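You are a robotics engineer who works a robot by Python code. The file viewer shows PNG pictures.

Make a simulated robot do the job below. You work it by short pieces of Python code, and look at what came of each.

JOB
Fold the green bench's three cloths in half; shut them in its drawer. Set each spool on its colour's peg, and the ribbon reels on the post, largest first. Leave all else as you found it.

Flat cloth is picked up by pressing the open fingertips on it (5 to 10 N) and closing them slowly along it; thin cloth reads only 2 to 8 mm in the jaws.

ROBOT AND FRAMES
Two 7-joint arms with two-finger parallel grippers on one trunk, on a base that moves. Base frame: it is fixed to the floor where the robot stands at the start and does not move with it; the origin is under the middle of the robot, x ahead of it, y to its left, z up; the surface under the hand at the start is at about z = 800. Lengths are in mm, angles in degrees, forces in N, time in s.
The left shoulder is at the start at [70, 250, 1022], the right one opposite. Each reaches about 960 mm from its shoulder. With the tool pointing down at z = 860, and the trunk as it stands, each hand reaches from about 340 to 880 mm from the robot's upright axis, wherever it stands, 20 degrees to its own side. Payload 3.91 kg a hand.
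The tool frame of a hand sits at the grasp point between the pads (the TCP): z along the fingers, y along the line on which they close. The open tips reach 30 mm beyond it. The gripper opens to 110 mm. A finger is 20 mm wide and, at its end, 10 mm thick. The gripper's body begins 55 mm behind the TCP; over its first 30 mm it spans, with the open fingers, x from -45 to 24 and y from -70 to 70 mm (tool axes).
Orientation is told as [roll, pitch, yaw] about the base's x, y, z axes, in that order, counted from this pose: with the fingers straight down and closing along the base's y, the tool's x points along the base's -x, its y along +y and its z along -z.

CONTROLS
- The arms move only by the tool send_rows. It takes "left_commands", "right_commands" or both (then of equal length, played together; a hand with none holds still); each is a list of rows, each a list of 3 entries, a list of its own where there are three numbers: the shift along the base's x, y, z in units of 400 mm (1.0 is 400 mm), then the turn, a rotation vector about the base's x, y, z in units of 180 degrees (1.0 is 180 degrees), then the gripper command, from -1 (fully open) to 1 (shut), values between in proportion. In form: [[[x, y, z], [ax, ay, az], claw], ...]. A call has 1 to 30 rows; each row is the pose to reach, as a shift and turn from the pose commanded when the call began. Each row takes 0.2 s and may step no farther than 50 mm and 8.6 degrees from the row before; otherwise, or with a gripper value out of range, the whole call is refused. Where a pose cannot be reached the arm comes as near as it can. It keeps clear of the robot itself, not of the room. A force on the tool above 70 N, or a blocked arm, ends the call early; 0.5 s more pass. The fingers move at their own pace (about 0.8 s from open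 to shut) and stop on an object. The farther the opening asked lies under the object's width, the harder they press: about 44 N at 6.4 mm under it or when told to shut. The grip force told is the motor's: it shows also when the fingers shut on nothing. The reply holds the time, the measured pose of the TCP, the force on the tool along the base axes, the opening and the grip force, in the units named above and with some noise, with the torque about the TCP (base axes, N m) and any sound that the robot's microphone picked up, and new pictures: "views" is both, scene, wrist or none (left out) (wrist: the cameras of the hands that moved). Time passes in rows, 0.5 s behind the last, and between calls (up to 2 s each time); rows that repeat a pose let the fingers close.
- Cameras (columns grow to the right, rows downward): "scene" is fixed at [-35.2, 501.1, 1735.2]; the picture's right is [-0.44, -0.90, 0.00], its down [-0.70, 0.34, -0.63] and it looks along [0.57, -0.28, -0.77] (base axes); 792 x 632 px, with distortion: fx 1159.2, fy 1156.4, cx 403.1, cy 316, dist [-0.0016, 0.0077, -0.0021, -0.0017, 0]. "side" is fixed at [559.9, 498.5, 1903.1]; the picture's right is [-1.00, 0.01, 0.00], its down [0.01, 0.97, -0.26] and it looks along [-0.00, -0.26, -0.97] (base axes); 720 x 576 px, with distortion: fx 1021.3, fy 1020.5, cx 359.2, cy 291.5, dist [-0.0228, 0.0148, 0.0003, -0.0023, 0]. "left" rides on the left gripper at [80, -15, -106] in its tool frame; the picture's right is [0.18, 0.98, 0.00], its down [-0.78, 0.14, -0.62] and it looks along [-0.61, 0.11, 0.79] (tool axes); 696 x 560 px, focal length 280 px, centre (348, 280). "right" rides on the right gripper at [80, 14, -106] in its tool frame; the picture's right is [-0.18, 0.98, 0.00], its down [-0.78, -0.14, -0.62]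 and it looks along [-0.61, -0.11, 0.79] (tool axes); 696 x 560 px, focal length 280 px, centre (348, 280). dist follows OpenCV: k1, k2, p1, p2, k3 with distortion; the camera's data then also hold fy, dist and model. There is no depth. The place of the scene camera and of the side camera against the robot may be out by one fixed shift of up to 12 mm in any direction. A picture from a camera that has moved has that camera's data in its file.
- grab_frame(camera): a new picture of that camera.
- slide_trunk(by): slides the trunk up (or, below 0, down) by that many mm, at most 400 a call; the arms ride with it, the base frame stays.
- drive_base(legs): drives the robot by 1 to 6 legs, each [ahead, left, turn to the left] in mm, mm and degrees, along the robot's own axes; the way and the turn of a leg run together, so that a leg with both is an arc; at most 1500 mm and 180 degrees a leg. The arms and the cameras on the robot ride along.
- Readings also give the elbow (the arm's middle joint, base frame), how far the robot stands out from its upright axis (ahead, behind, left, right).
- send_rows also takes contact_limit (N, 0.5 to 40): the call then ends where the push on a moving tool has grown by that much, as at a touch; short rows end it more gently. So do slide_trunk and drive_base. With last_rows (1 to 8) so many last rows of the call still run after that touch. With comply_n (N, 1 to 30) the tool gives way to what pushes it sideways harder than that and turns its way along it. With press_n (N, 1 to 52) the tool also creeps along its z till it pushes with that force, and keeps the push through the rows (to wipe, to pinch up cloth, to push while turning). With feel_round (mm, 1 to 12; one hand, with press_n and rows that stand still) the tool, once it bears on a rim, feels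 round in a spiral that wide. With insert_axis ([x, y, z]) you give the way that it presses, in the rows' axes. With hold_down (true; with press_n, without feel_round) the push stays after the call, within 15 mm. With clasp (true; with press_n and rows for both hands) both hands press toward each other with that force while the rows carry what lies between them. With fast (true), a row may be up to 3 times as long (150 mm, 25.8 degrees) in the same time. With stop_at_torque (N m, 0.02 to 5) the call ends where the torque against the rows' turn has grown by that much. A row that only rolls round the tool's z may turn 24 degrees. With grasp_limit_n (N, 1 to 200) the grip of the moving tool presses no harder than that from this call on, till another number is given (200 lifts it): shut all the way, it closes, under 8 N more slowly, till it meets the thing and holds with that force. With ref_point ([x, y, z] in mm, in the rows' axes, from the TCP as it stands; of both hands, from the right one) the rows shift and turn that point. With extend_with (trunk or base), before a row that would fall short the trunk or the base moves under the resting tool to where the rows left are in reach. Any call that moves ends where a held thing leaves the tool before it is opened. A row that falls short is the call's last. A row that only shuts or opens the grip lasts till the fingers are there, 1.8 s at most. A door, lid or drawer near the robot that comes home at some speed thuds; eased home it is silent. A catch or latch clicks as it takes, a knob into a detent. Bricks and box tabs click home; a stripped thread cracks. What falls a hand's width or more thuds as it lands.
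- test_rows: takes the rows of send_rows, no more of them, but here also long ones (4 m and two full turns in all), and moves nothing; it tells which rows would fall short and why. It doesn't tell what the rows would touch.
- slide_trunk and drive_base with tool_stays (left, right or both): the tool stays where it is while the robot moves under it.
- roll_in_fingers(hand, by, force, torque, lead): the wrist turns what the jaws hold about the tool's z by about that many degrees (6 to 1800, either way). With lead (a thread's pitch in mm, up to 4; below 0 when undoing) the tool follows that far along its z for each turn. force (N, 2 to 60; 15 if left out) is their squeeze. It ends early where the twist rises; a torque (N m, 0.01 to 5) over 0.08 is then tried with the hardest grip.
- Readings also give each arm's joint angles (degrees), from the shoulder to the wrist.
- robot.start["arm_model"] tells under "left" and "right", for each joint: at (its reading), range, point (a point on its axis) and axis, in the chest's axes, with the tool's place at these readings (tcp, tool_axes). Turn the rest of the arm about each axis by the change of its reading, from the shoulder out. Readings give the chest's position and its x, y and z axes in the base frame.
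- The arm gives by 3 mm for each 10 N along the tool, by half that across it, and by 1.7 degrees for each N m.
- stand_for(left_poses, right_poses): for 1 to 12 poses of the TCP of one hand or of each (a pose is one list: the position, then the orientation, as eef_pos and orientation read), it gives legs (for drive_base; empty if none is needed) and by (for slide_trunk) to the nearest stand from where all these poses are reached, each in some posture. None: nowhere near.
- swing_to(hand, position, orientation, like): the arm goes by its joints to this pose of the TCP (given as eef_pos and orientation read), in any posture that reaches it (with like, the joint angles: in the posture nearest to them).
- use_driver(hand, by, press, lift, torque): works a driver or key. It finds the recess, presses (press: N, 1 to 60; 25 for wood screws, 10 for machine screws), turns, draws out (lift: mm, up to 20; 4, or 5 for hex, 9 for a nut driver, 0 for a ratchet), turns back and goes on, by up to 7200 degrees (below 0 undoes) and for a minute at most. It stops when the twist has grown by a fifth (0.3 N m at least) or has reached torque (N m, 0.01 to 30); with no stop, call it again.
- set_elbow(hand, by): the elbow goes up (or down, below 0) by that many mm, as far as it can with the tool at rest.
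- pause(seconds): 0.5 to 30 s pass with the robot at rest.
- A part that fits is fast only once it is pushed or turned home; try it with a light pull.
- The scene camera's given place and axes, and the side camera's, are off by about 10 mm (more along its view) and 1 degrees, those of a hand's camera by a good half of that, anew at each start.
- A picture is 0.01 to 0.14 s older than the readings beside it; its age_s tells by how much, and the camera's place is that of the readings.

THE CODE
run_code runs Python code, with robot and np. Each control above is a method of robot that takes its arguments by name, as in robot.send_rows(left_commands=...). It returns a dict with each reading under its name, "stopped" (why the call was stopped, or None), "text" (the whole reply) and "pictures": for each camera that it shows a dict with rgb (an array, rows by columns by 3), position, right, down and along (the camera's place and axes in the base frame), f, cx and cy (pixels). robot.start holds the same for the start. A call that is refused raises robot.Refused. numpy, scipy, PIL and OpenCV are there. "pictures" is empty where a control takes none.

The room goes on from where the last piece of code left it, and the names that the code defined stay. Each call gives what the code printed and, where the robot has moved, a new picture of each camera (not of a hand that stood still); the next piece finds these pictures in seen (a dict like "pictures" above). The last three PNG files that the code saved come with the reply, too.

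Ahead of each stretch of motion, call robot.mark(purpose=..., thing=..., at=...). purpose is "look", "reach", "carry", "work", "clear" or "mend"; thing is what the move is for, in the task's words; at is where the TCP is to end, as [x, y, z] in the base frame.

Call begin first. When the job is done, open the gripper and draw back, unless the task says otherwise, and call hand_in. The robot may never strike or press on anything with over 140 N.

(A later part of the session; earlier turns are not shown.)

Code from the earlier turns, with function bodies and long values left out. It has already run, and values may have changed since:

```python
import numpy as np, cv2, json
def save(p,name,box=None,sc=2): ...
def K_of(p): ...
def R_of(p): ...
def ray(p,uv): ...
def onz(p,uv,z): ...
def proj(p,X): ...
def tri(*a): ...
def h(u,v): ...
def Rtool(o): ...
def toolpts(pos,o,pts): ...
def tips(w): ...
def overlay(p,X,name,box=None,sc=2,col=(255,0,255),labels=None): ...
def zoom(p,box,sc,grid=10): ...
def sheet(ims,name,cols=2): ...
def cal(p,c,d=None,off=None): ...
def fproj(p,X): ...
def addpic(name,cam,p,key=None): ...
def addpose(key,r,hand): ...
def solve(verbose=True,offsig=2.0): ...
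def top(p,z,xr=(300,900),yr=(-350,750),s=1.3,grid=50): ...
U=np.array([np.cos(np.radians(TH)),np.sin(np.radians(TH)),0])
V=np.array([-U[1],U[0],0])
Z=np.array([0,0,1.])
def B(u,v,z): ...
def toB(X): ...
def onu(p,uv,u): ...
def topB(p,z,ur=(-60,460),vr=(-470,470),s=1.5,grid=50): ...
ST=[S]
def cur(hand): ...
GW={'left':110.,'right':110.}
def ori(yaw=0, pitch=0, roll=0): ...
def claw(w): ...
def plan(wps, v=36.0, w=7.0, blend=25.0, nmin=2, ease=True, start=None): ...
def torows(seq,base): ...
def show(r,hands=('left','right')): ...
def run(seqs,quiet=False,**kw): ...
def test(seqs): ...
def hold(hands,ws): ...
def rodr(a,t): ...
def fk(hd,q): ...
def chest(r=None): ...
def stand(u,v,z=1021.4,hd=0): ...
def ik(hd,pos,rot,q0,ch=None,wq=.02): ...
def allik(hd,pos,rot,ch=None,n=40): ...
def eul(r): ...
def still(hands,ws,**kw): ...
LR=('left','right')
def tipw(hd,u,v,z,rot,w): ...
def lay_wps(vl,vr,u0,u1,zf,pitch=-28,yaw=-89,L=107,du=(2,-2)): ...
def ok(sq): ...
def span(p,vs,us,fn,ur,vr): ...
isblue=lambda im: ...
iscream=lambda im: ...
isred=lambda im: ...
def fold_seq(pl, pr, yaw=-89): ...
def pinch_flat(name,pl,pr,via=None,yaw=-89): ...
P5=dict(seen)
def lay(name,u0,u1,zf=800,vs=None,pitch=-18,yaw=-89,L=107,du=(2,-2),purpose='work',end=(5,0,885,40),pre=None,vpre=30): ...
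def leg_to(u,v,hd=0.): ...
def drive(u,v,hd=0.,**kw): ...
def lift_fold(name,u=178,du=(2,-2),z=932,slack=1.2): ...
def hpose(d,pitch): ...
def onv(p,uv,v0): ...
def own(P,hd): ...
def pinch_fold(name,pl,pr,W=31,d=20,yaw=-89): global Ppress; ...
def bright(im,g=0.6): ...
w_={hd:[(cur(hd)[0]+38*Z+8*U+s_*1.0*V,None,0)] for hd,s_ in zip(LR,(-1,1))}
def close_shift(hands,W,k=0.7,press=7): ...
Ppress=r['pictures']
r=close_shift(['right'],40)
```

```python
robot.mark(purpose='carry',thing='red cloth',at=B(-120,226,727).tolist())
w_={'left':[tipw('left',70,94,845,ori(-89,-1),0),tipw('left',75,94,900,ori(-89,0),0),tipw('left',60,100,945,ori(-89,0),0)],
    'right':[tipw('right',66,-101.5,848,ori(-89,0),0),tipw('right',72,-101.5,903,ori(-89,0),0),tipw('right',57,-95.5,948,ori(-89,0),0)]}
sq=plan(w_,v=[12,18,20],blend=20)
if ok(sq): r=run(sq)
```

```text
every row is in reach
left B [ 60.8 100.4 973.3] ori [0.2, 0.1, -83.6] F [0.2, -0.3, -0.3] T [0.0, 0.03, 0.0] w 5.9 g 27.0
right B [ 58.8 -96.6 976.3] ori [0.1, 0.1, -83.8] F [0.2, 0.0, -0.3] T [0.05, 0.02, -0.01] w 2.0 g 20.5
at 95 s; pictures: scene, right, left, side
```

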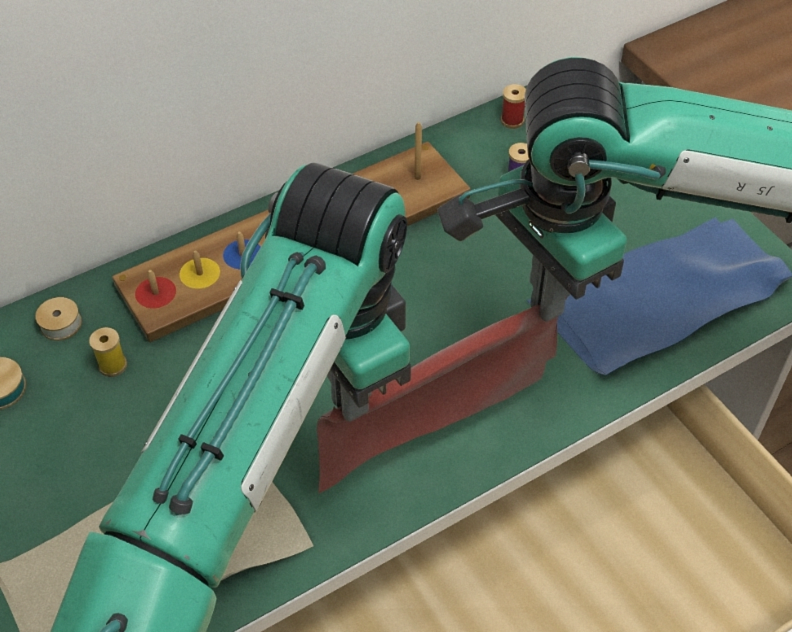

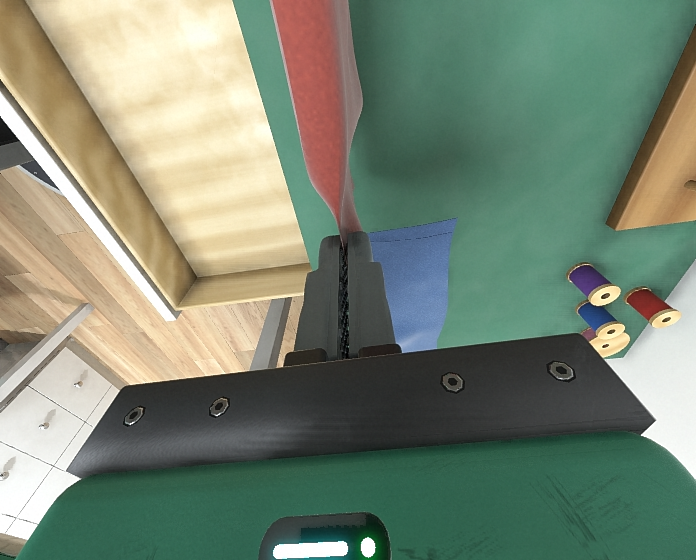

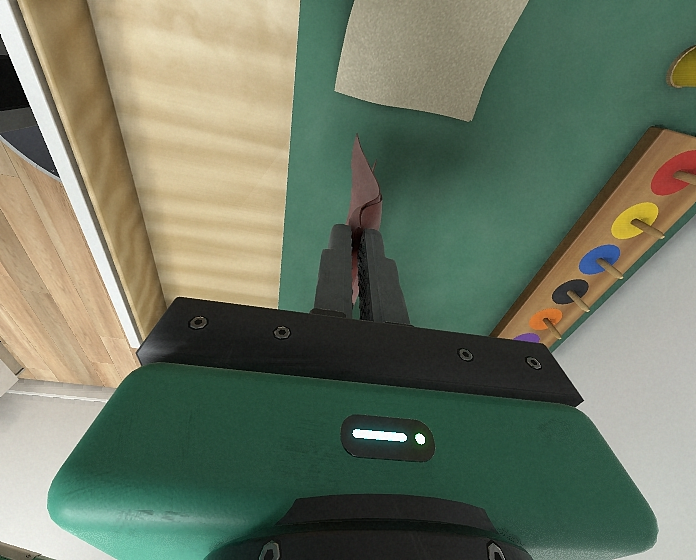

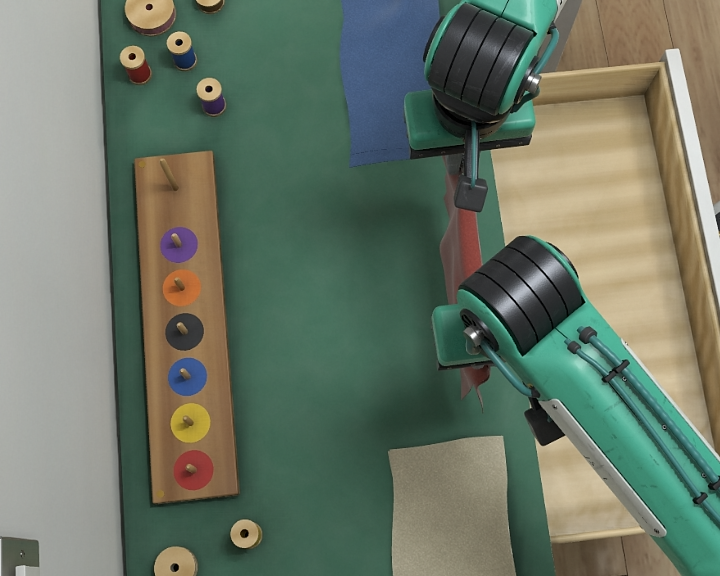

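```python
P15=dict(seen); r15=ST[0]
sheet([bright(zoom(seen['scene'],(300,290,580,500),4,20))],'a.png',1)
SC=cal(seen['scene'],'scene')
for uv in [(319,490),(545,375),(555,355),(317,420),(557,320),(430,433)]: print(uv,toB(onu(SC,uv,60)))
print(tri((SC,(319,490)),(own(seen,'left'),(357,134))),toB(tri((SC,(319,490)),(own(seen,'left'),(357,134)))[0]))
```

```text
(319, 490) [ 60.  136.8 841.1]
(545, 375) [  60.  -107.9  833.7]
(555, 355) [  60.  -116.3  859.9]
(317, 420) [ 60.  131.5 949. ]
(557, 320) [  60.  -111.4  916.4]
(430, 433) [ 60.   21.6 838.6]
(array([437.8, 330.2, 842.5]), [0.3, 0.3]) [ 59.2 137.5 842.5]
at 95 s; pictures: a.png
```

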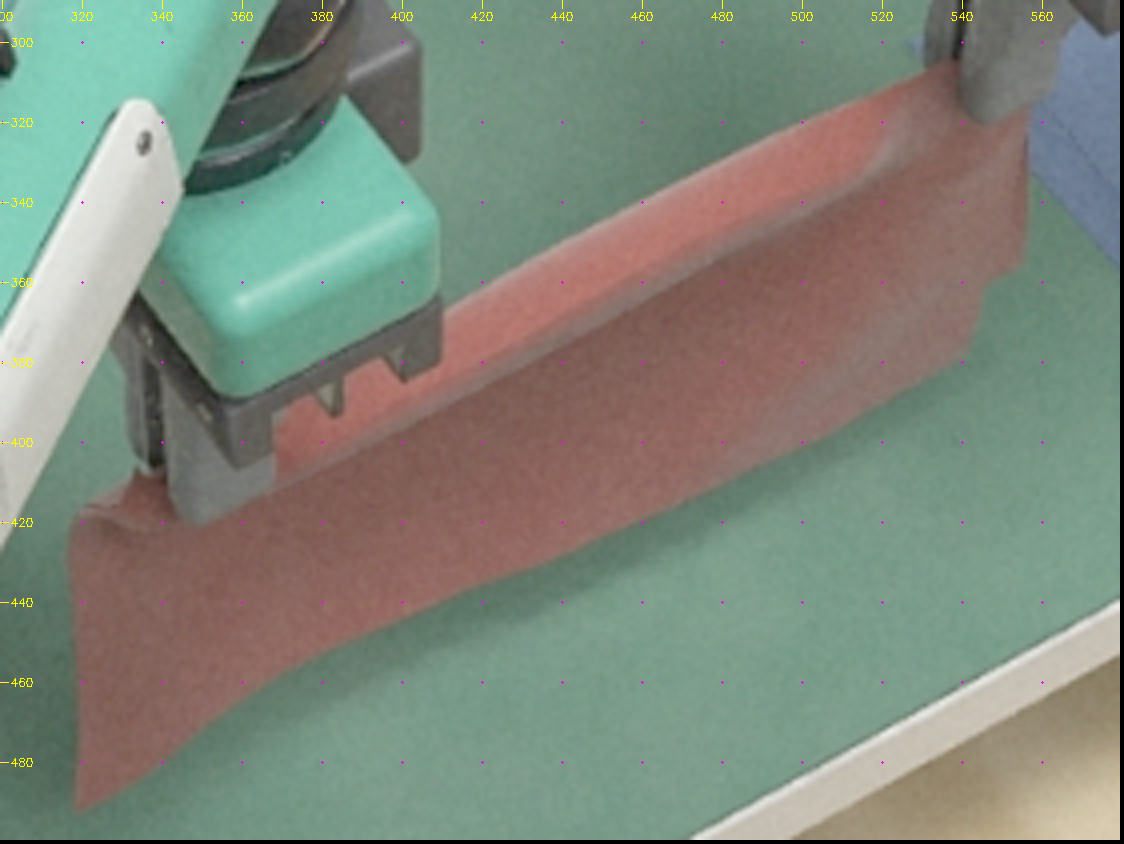

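```python
vs=(214.5,17.5)
pre={hd:[tipw(hd,-10,v-35,940,ori(-89,0),0),tipw(hd,-22,v,880,ori(-89,0),0)] for hd,v in zip(LR,vs)}
lay('red cloth',-22,-138,zf=689,vs=vs,pitch=-9,L=110,du=(1,-1),purpose='carry',end=(10,0,830,36),pre=pre,vpre=22)
```

```text
every row is in reach
left B [-141.9  215.1  724.2] ori [8.6, -0.5, -84.2] F [0.3, -0.2, 0.0] T [-0.02, 0.05, 0.0] w 5.9 g 26.7
right B [-144.3   17.6  729.4] ori [8.7, -0.2, -83.9] F [-0.1, 0.1, -0.1] T [0.04, 0.0, -0.01] w 2.0 g 20.4
every row is in reach
left B [-126.6  213.6  858.5] ori [0.1, 0.3, -83.7] F [0.1, 0.2, -0.5] T [-0.02, 0.02, 0.01] w 36.0 g 0.0
right B [-128.5   17.5  862. ] ori [0.1, 0.1, -83.9] F [-0.1, -0.3, -0.4] T [0.05, -0.01, -0.01] w 35.6 g 0.1
at 103 s; pictures: scene, right, left, side
```

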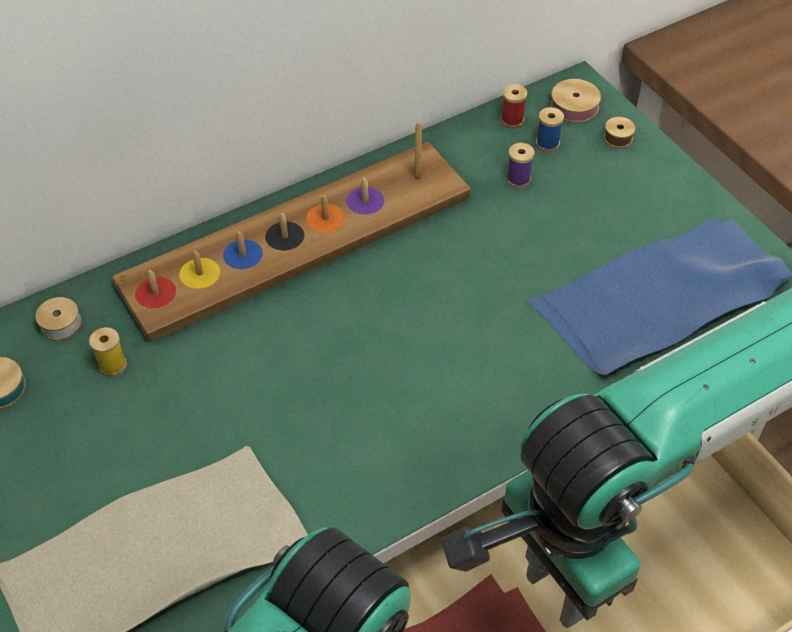

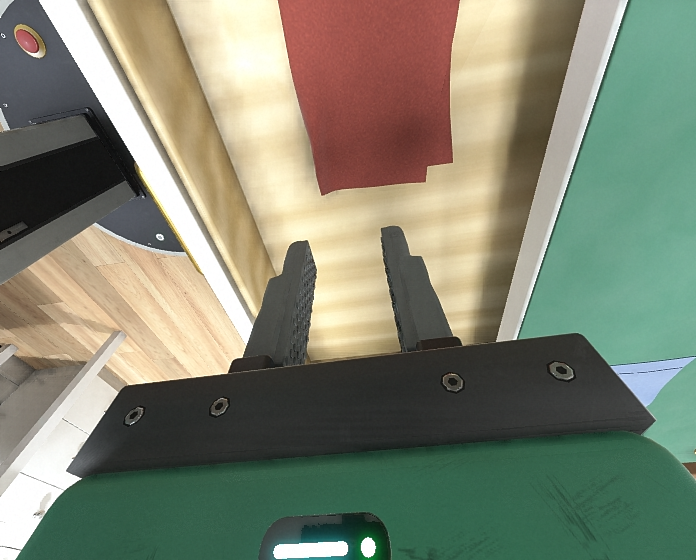

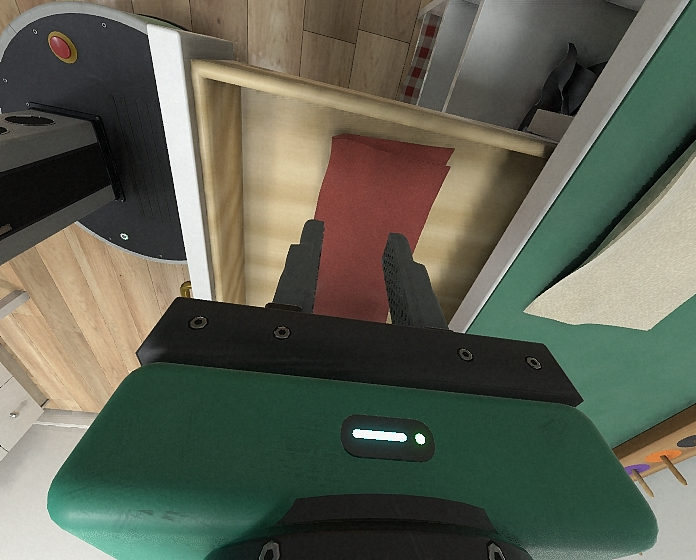

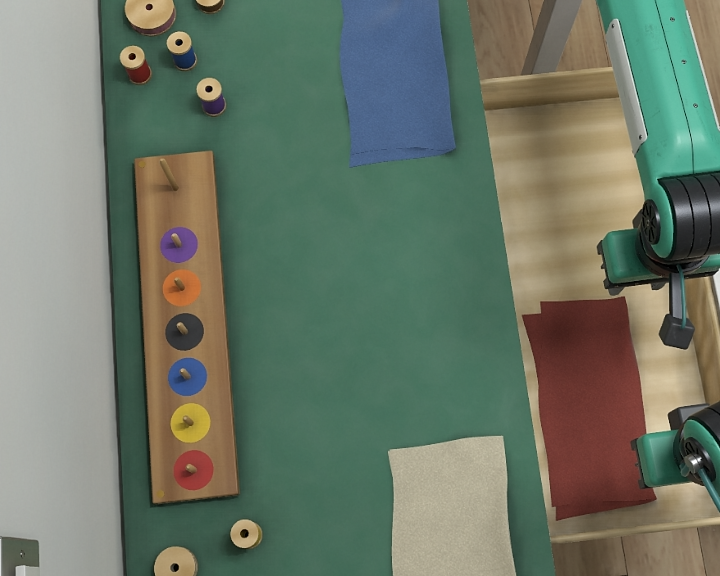

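```python
P16=dict(seen); r16=ST[0]
sheet([bright(topB(c,691,(-240,40),(-40,280),2.3,20),.8) for c in (cal(seen['side'],'side'),own(seen,'left'),own(seen,'right'),cal(seen['scene'],'scene'))],'a.png',2)
```

```text
at 103 s; pictures: a.png
```

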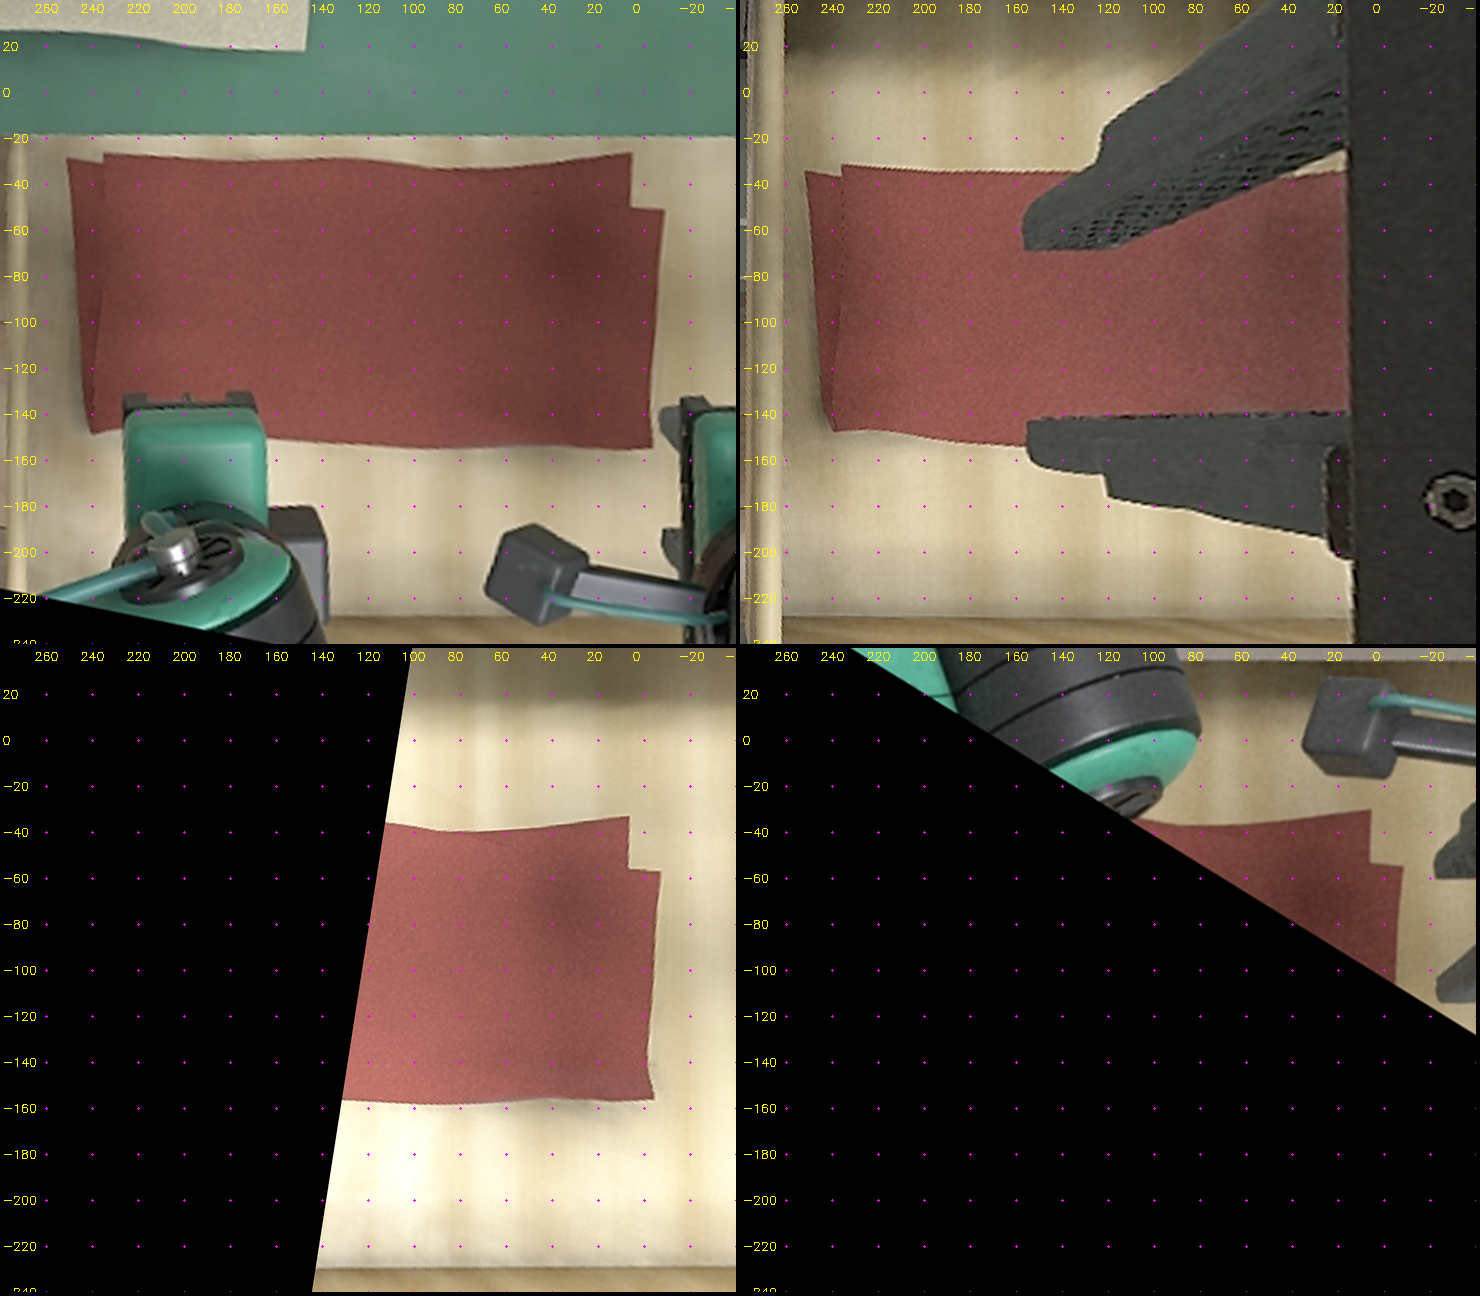

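```python
rr=ori(-89,-4)
robot.mark(purpose='mend',thing='red cloth',at=tipw('right',-72,27,686,rr,0)[0].tolist())
sq=plan({'right':[tipw('right',-97,15,740,rr,0),tipw('right',-95,15,697,rr,0)]},v=[28,18],blend=20)
if ok(sq):
    r=run(sq)
    r=still(['right'],[0]*7,press_n=4)
    if r['right_ft_force'][2]>2.5:
        d=22*U+12*V
        rows=[[(d*t/400).tolist(),[0,0,0],1.] for t in (.12,.3,.5,.7,.88,1.)]
        r=robot.send_rows(right_commands=rows,press_n=4);ST[0]=r;show(r,['right'])
```

```text
every row is in reach
right B [-97.3  14.4 728.4] ori [3.9, -0.1, -83.9] F [0.0, -0.1, 0.0] T [0.02, 0.0, -0.01] w 0.0 g 34.0
right B [-96.8  14.7 718.8] ori [4.0, 0.0, -83.8] F [0.1, 0.0, 0.0] T [0.01, 0.01, -0.01] w 0.0 g 33.4
at 107 s; pictures: scene, right, side
```

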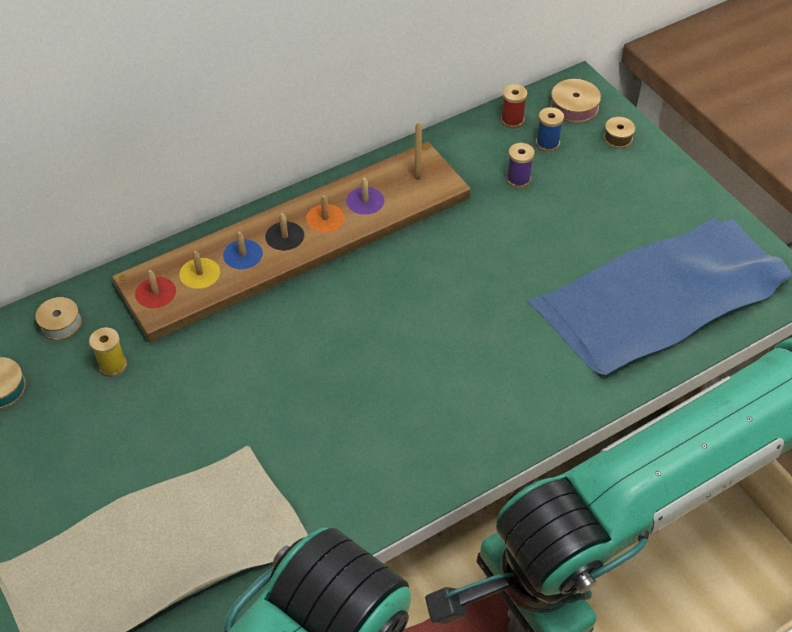

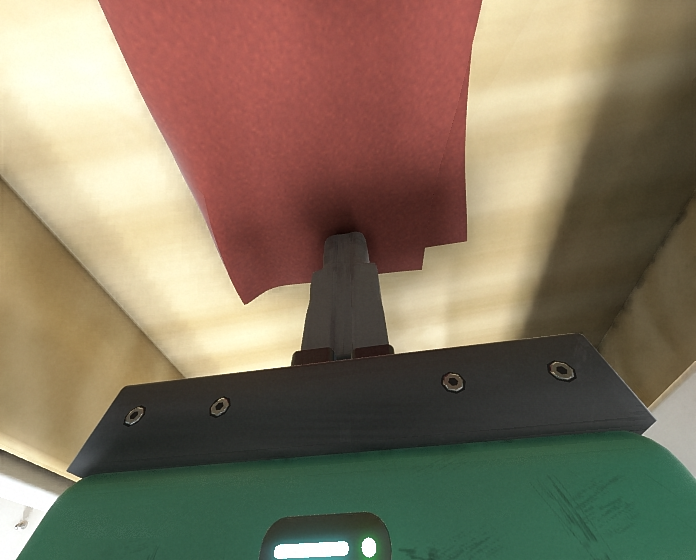

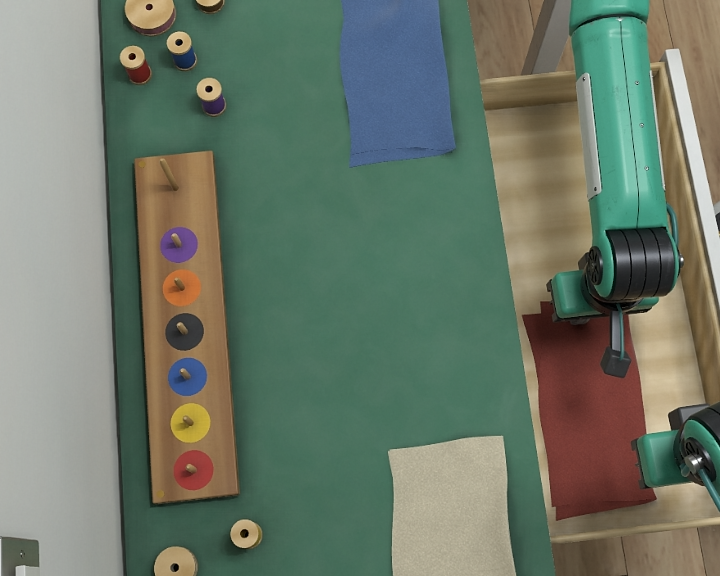

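```python
r=still(['right'],[0]*6,press_n=4)
if r['right_ft_force'][2]>2.5:
    d=22*U+13*V
    rows=[[(d*t/400).tolist(),[0,0,0],1.] for t in (.12,.3,.5,.7,.88,1.)]
    r=robot.send_rows(right_commands=rows,press_n=4);ST[0]=r;show(r,['right'])
```

```text
right B [-96.2  14.4 716.1] ori [4.0, 0.0, -83.8] F [-0.4, -0.3, 4.5] T [-0.04, 0.07, -0.01] w 0.0 g 33.9
right B [-74.6  27.3 716.3] ori [3.9, -0.1, -83.8] F [-0.5, -0.9, 3.0] T [0.0, 0.04, 0.0] w 0.0 g 33.6
at 110 s; pictures: scene, right, side
```

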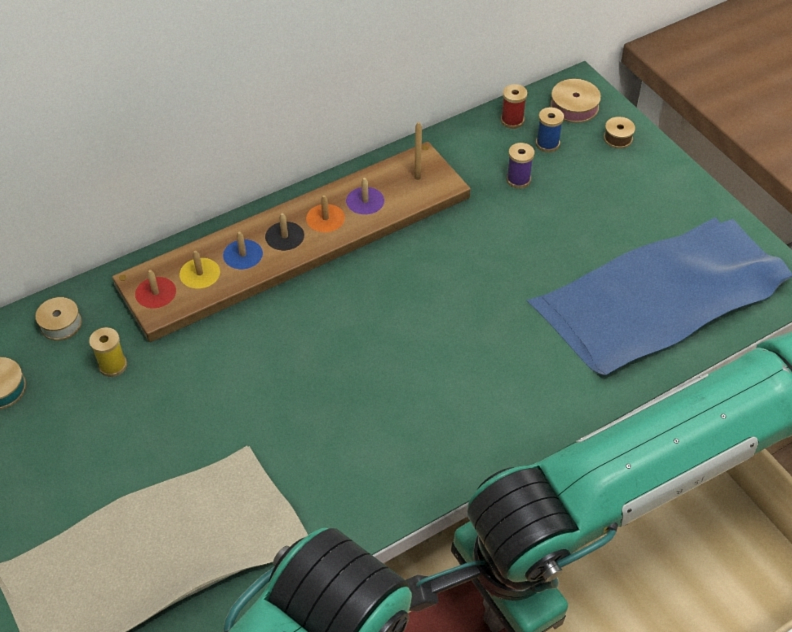

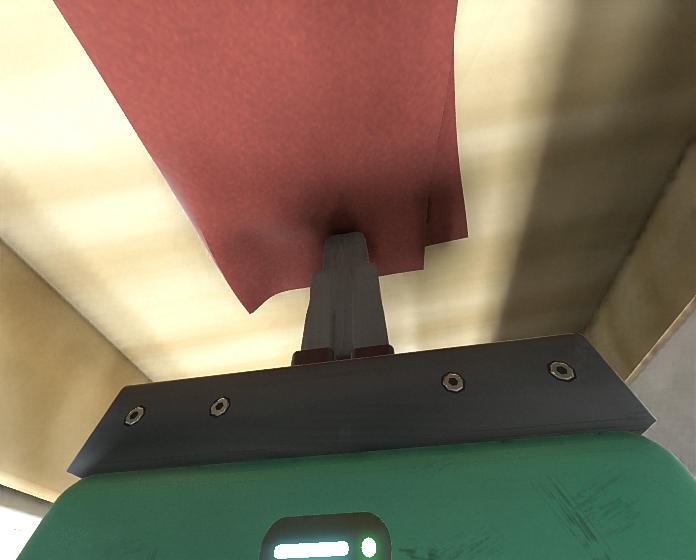

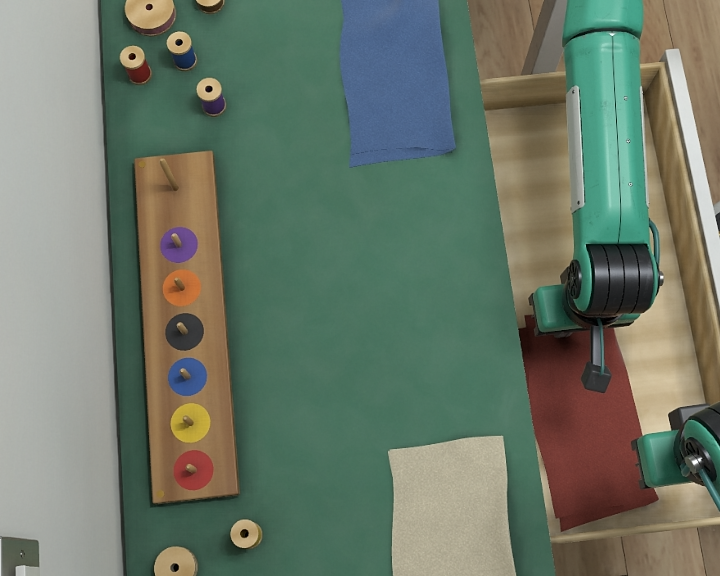

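```python
P17=dict(seen)
robot.mark(purpose='reach',thing='blue cloth',at=tipw('left',66,-194,803,ori(-89),40)[0].tolist())
pr=toB(cur('right')[0]);pl=toB(cur('left')[0])
w_={'right':[(B(pr[0]-8,pr[1],pr[2]+35),None,0),(B(-90,0,872),ori(-89,0),25),(B(30,-330,885),ori(-89),40),tipw('right',61,-388,838,ori(-89),40)],
    'left':[(B(pl[0],pl[1],pl[2]),None,None),(B(-100,200,872),ori(-89,0),40),(B(35,-135,882),ori(-89),40),tipw('left',66,-194,838,ori(-89),40)]}
sq=plan(w_,v=[20,38,45,30],blend=35)
if ok(sq): r=run(sq)
sheet([bright(topB(own(seen,'left'),805,(-10,180),(-260,-130),4,10),.8),bright(topB(own(seen,'right'),805,(-10,180),(-450,-320),4,10),.8),bright(topB(cal(seen['side'],'side'),684,(-240,40),(-40,280),1.8,20),.8)],'a.png',3)
```

```text
every row is in reach
right B [  60.8 -386.5  868.5] ori [0.4, 0.0, -83.8] F [0.1, 0.1, 0.1] T [0.0, 0.01, -0.01] w 39.9 g 0.1
left B [  65.8 -193.9  866.1] ori [0.0, 0.0, -84.2] F [0.1, -0.2, -0.4] T [0.03, 0.02, 0.01] w 38.9 g 0.1
at 115 s; pictures: scene, right, left, side, a.png
```

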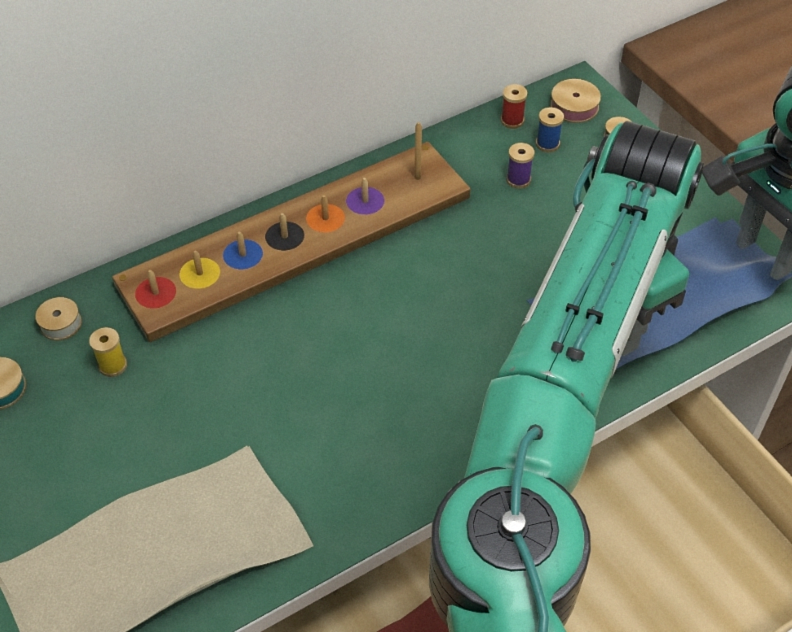

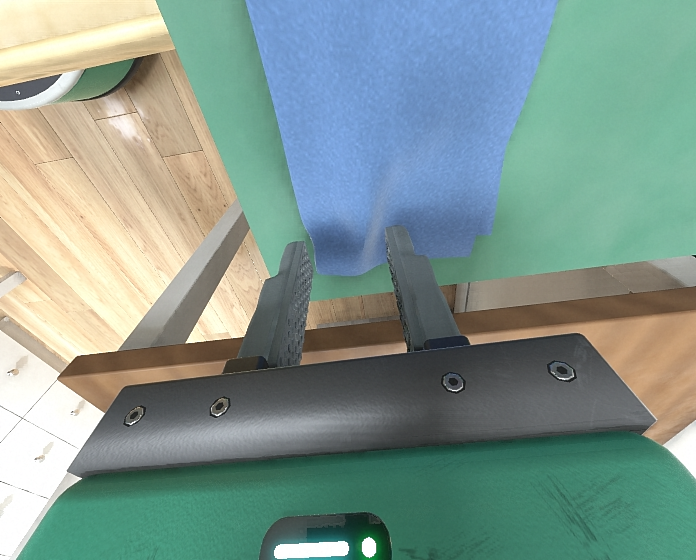

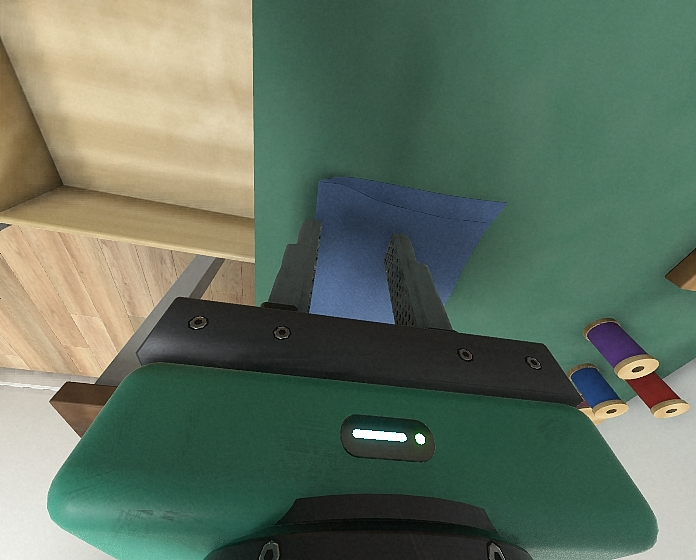

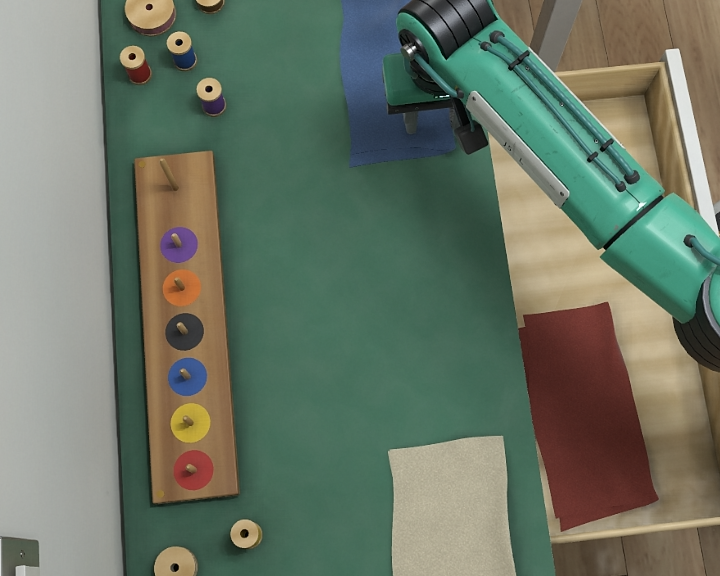

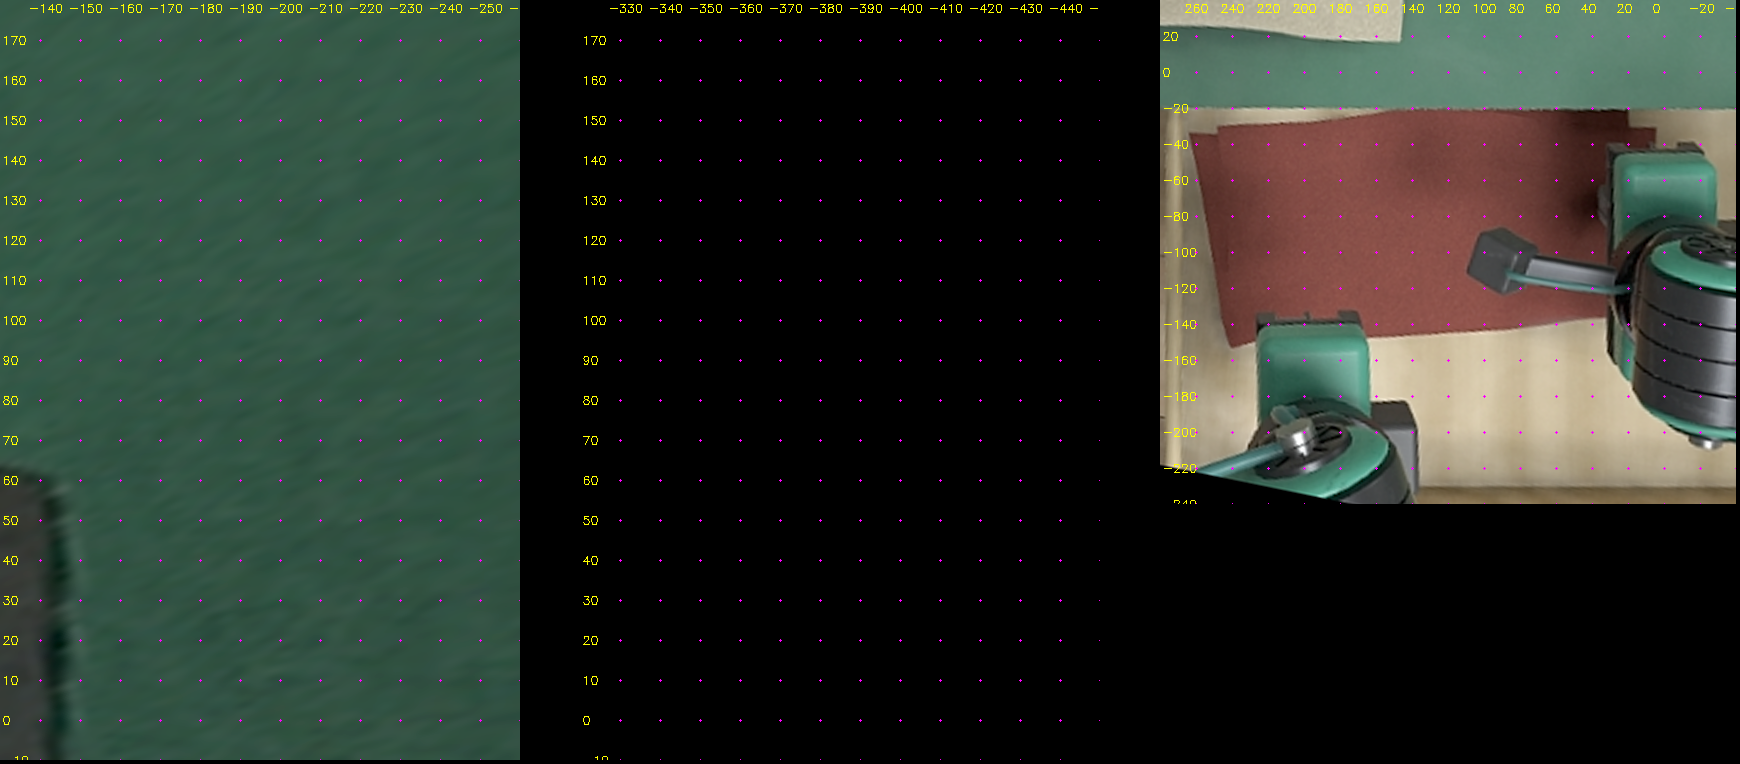

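```python
P18=dict(seen); r18=ST[0]
sheet([bright(topB(own(seen,'left'),804,(-10,180),(-260,-130),4,10),.8),bright(topB(own(seen,'right'),804,(-10,180),(-450,-320),4,10),1)],'a.png',2)
```

```text
at 115 s; pictures: a.png
```

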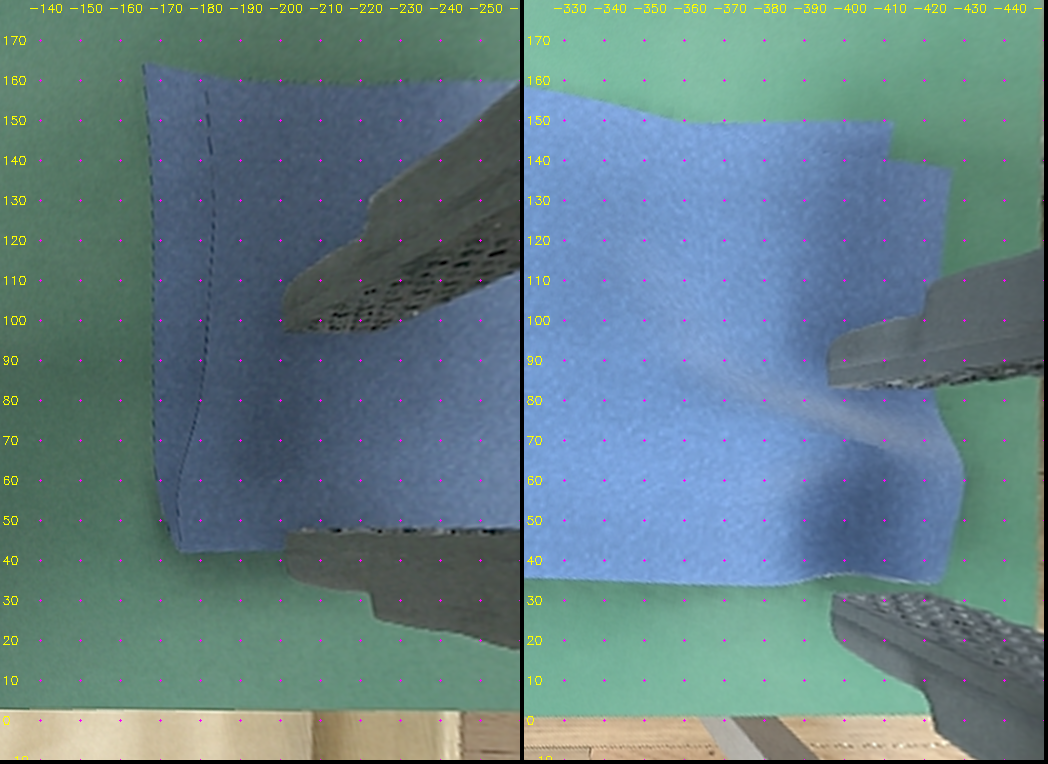

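```python
def pinch2(name,pl,pr,W=40,cover=7,yaw=-89):
    global Ppress
    w_={hd:[tipw(hd,u+cover+W/2,v,810,ori(yaw,0),W)] for hd,(u,v) in (('left',pl),('right',pr))}
    robot.mark(purpose='reach',thing=name,at=(w_['left'][-1][0]-6*Z).tolist())
    r=run(plan(w_,v=16))
    if r['stopped']: return False
    r=still(LR,[W]*6,press_n=7,views='wrist'); Ppress=r['pictures']
    if r['stopped'] or min(r[hd+'_ft_force'][2] for hd in LR)<4: print('no press'); return False
    r=still(LR,list(np.arange(W-6,6,-6))+[0,0,0],press_n=7,views='wrist')
    return r
r=pinch2('blue cloth',(42.5,-198),(34.5,-392))
Pc=r['pictures']
sheet([bright(topB(own(P_,hd),803,(10,180),vr,3.6,10),g) for P_ in (Ppress,Pc) for hd,vr,g in (('left',(-250,-140),.8),('right',(-450,-340),1))],'a.png',4)
```

```text
left B [  69.8 -197.2  837.9] ori [-0.1, 0.1, -83.7] F [0.1, 0.0, -0.2] T [0.01, 0.01, 0.02] w 38.9 g 0.0
right B [  61.4 -391.9  844.7] ori [-0.5, -0.1, -83.7] F [-1.0, -0.1, 5.5] T [-0.05, 0.12, -0.02] w 39.9 g 0.5
left B [  69.6 -197.7  831.6] ori [0.2, 0.2, -83.6] F [-1.1, 1.0, 6.7] T [0.08, -0.06, 0.03] w 38.9 g 0.1
right B [  60.9 -391.8  844.3] ori [-0.6, -0.1, -83.7] F [-1.4, 0.0, 6.5] T [-0.06, 0.19, -0.03] w 40.3 g 0.3
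left B [  68.9 -198.5  831.4] ori [-0.1, 0.1, -83.5] F [-1.8, -0.1, 9.3] T [0.1, 0.12, 0.04] w 2.3 g 17.1
right B [  61.5 -391.8  835.8] ori [0.0, 0.0, -83.9] F [0.3, 0.0, 5.3] T [0.02, 0.03, 0.01] w 2.0 g 30.5
at 125 s; pictures: scene, right, left, side, a.png
```

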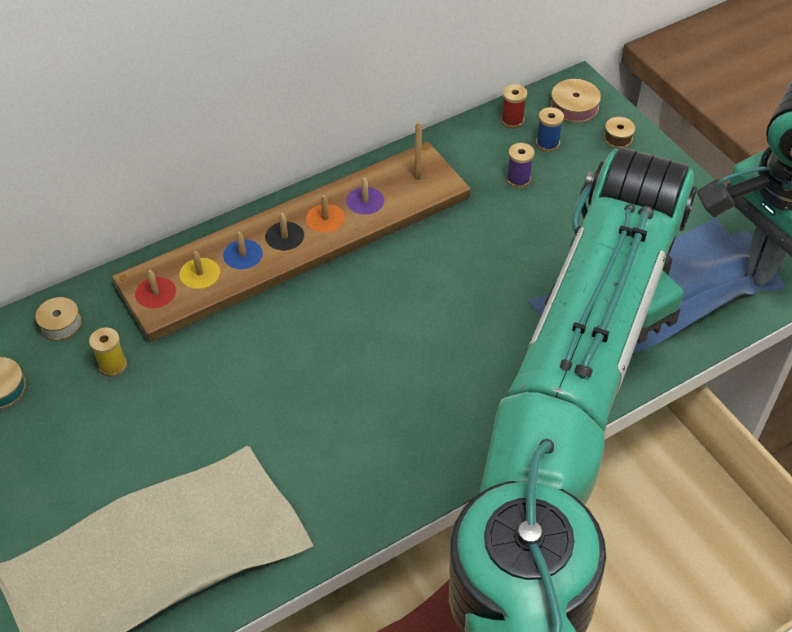

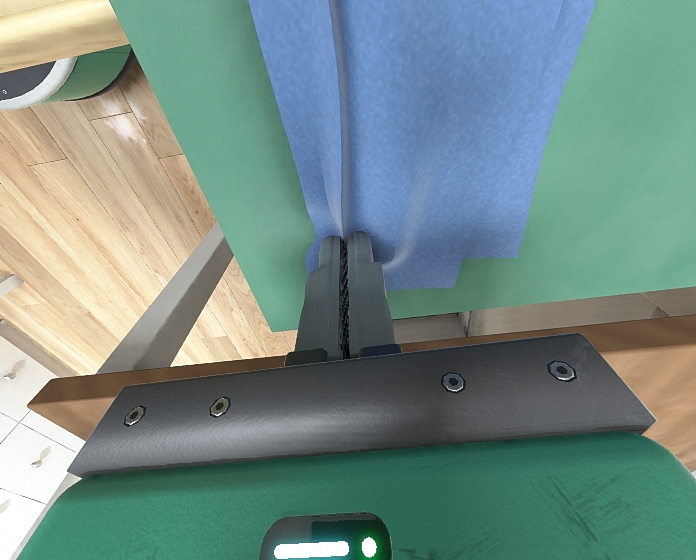

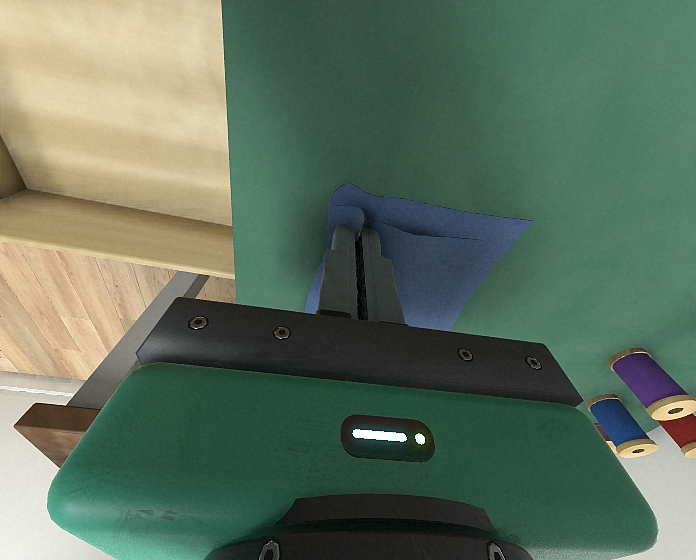

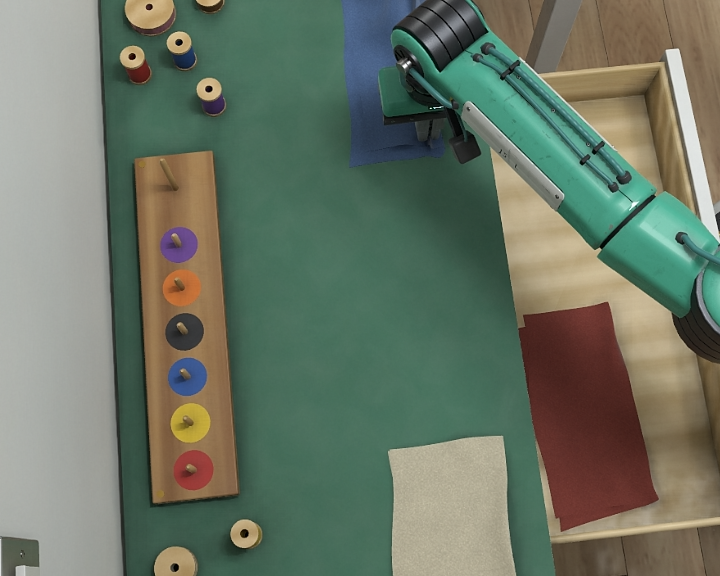

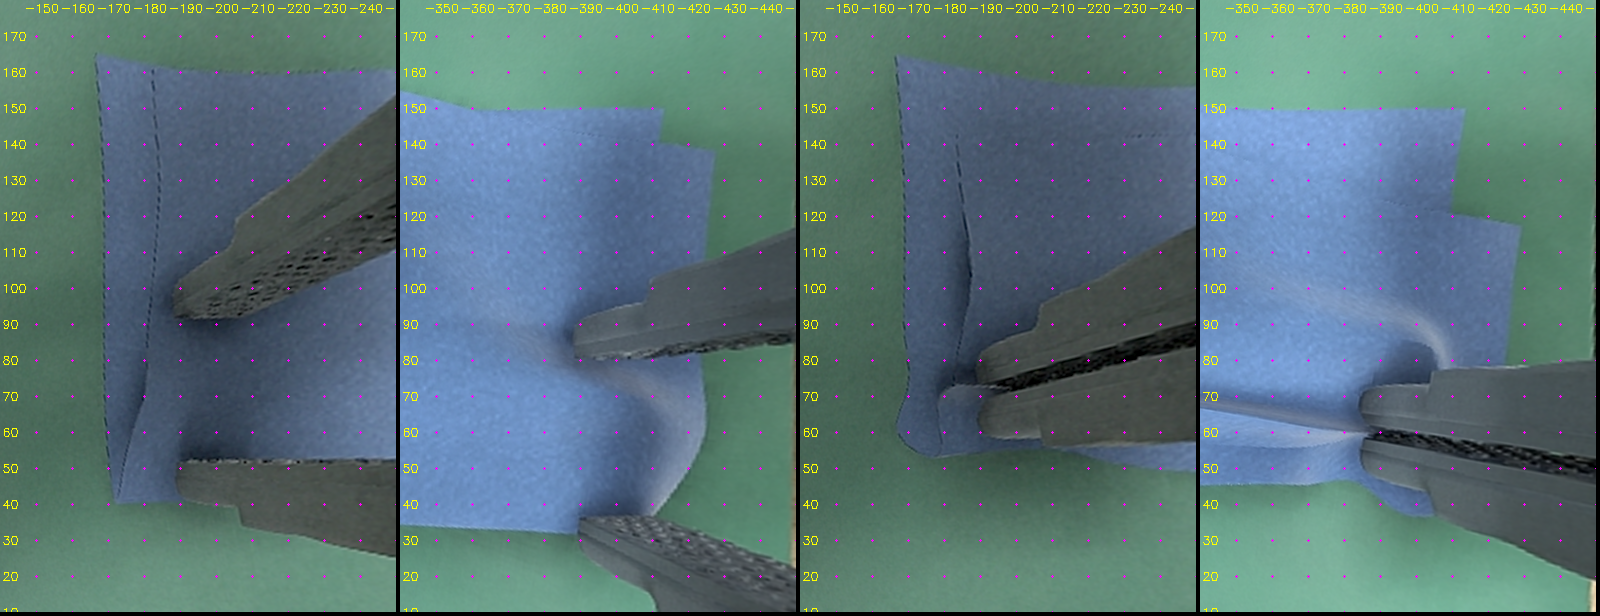

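```python
P19=dict(seen); r19=ST[0]
X,e=tri((cal(P5['scene'],'scene'),(624,45)),(own(P5,'right'),(611,243)));print('brown far corner',toB(X),e)
print('near corner',toB(onz(own(P5,'right'),(38,315),X[2])),toB(onz(own(P5,'left'),(16,335),X[2])))
for ub,vb in ((-595,-110),(-590,-130)):
  ch=stand(ub,vb);print('stand',ub,vb)
  for hd,pts_ in (('left',[(140,-198,830,0),(100,-198,975,0),(-22,-25,830,0),(-140,-25,720,-9)]),('right',[(130,-392,835,0),(-22,-222,830,0),(-140,-222,720,-9)])):
    for u,v,z,p in pts_:
        q,e,pts=ik(hd,B(u,v,z),ori(-90,p),np.array(ST[0][hd+'_joint angles']),ch);print(hd,(u,v,z,p),q,round(e,1),toB(pts[3]))
```

```text
brown far corner [ 449.9 -520.4  788.6] [1.9, 1.9]
near corner [-257.9 -515.7  788.6] [-262.7 -523.5  788.6]
stand -595 -110
left (140, -198, 830, 0) [ 89.3 -10.5 -89.1  33.8  88.9 -90.1 -45.7] 0.0 [-138.9   46.  1019.4]
left (100, -198, 975, 0) [ 100.    -6.2  -83.7   44.8   93.7 -100.7  -38.1] 0.0 [-139.7   75.7 1094.7]
left (-22, -25, 830, 0) [ 88.8  29.  -89.   98.7  89.2 -90.6 -20.3] 0.0 [-169.   315.1 1016.6]
left (-140, -25, 720, -9) [ 77.9  33.4 -96.4 121.7  65.7 -84.3   0.5] 0.0 [-191.6  342.5  949.6]
right (130, -392, 835, 0) [ 88.8  35.4 -87.5  68.5 -91.5  91.5 -57. ] 0.0 [-191.  -576.8 1016. ]
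right (-22, -222, 830, 0) [ 87.8  32.1 -87.7 100.1 -91.4  91.6 -22.1] 0.0 [-179.4 -557.3 1010.2]
right (-140, -222, 720, -9) [  71.6   37.6  -89.4  123.3 -116.8   88.6   -4. ] 0.0 [-215.8 -589.5  918.8]
stand -590 -130
left (140, -198, 830, 0) [ 89.3  -5.8 -89.1  41.   89.  -90.2 -43.2] 0.0 [-127.6   58.3 1019. ]
left (100, -198, 975, 0) [  99.8   -2.3  -83.6   50.4   94.  -100.9  -36.3] 0.0 [-131.1   82.7 1093.7]
left (-22, -25, 830, 0) [ 88.8  31.9 -89.  100.9  89.3 -90.5 -21.1] 0.0 [-173.5  313.1 1016.7]
left (-140, -25, 720, -9) [ 77.8  36.7 -96.5 123.8  65.3 -83.9  -0.6] 0.0 [-198.7  341.8  951.1]
right (130, -392, 835, 0) [ 88.7  34.4 -87.5  70.1 -91.5  91.5 -54.4] 0.0 [-182.3 -591.  1015.8]
right (-22, -222, 830, 0) [ 87.8  29.8 -87.7 100.  -91.5  91.6 -19.9] 0.0 [-166.7 -562.9 1009.9]
right (-140, -222, 720, -9) [  71.4   34.5  -89.4  122.8 -117.1   89.8   -1.7] 0.0 [-200.  -591.2  913.6]
at 125 s; pictures: none, as the robot has not moved
```

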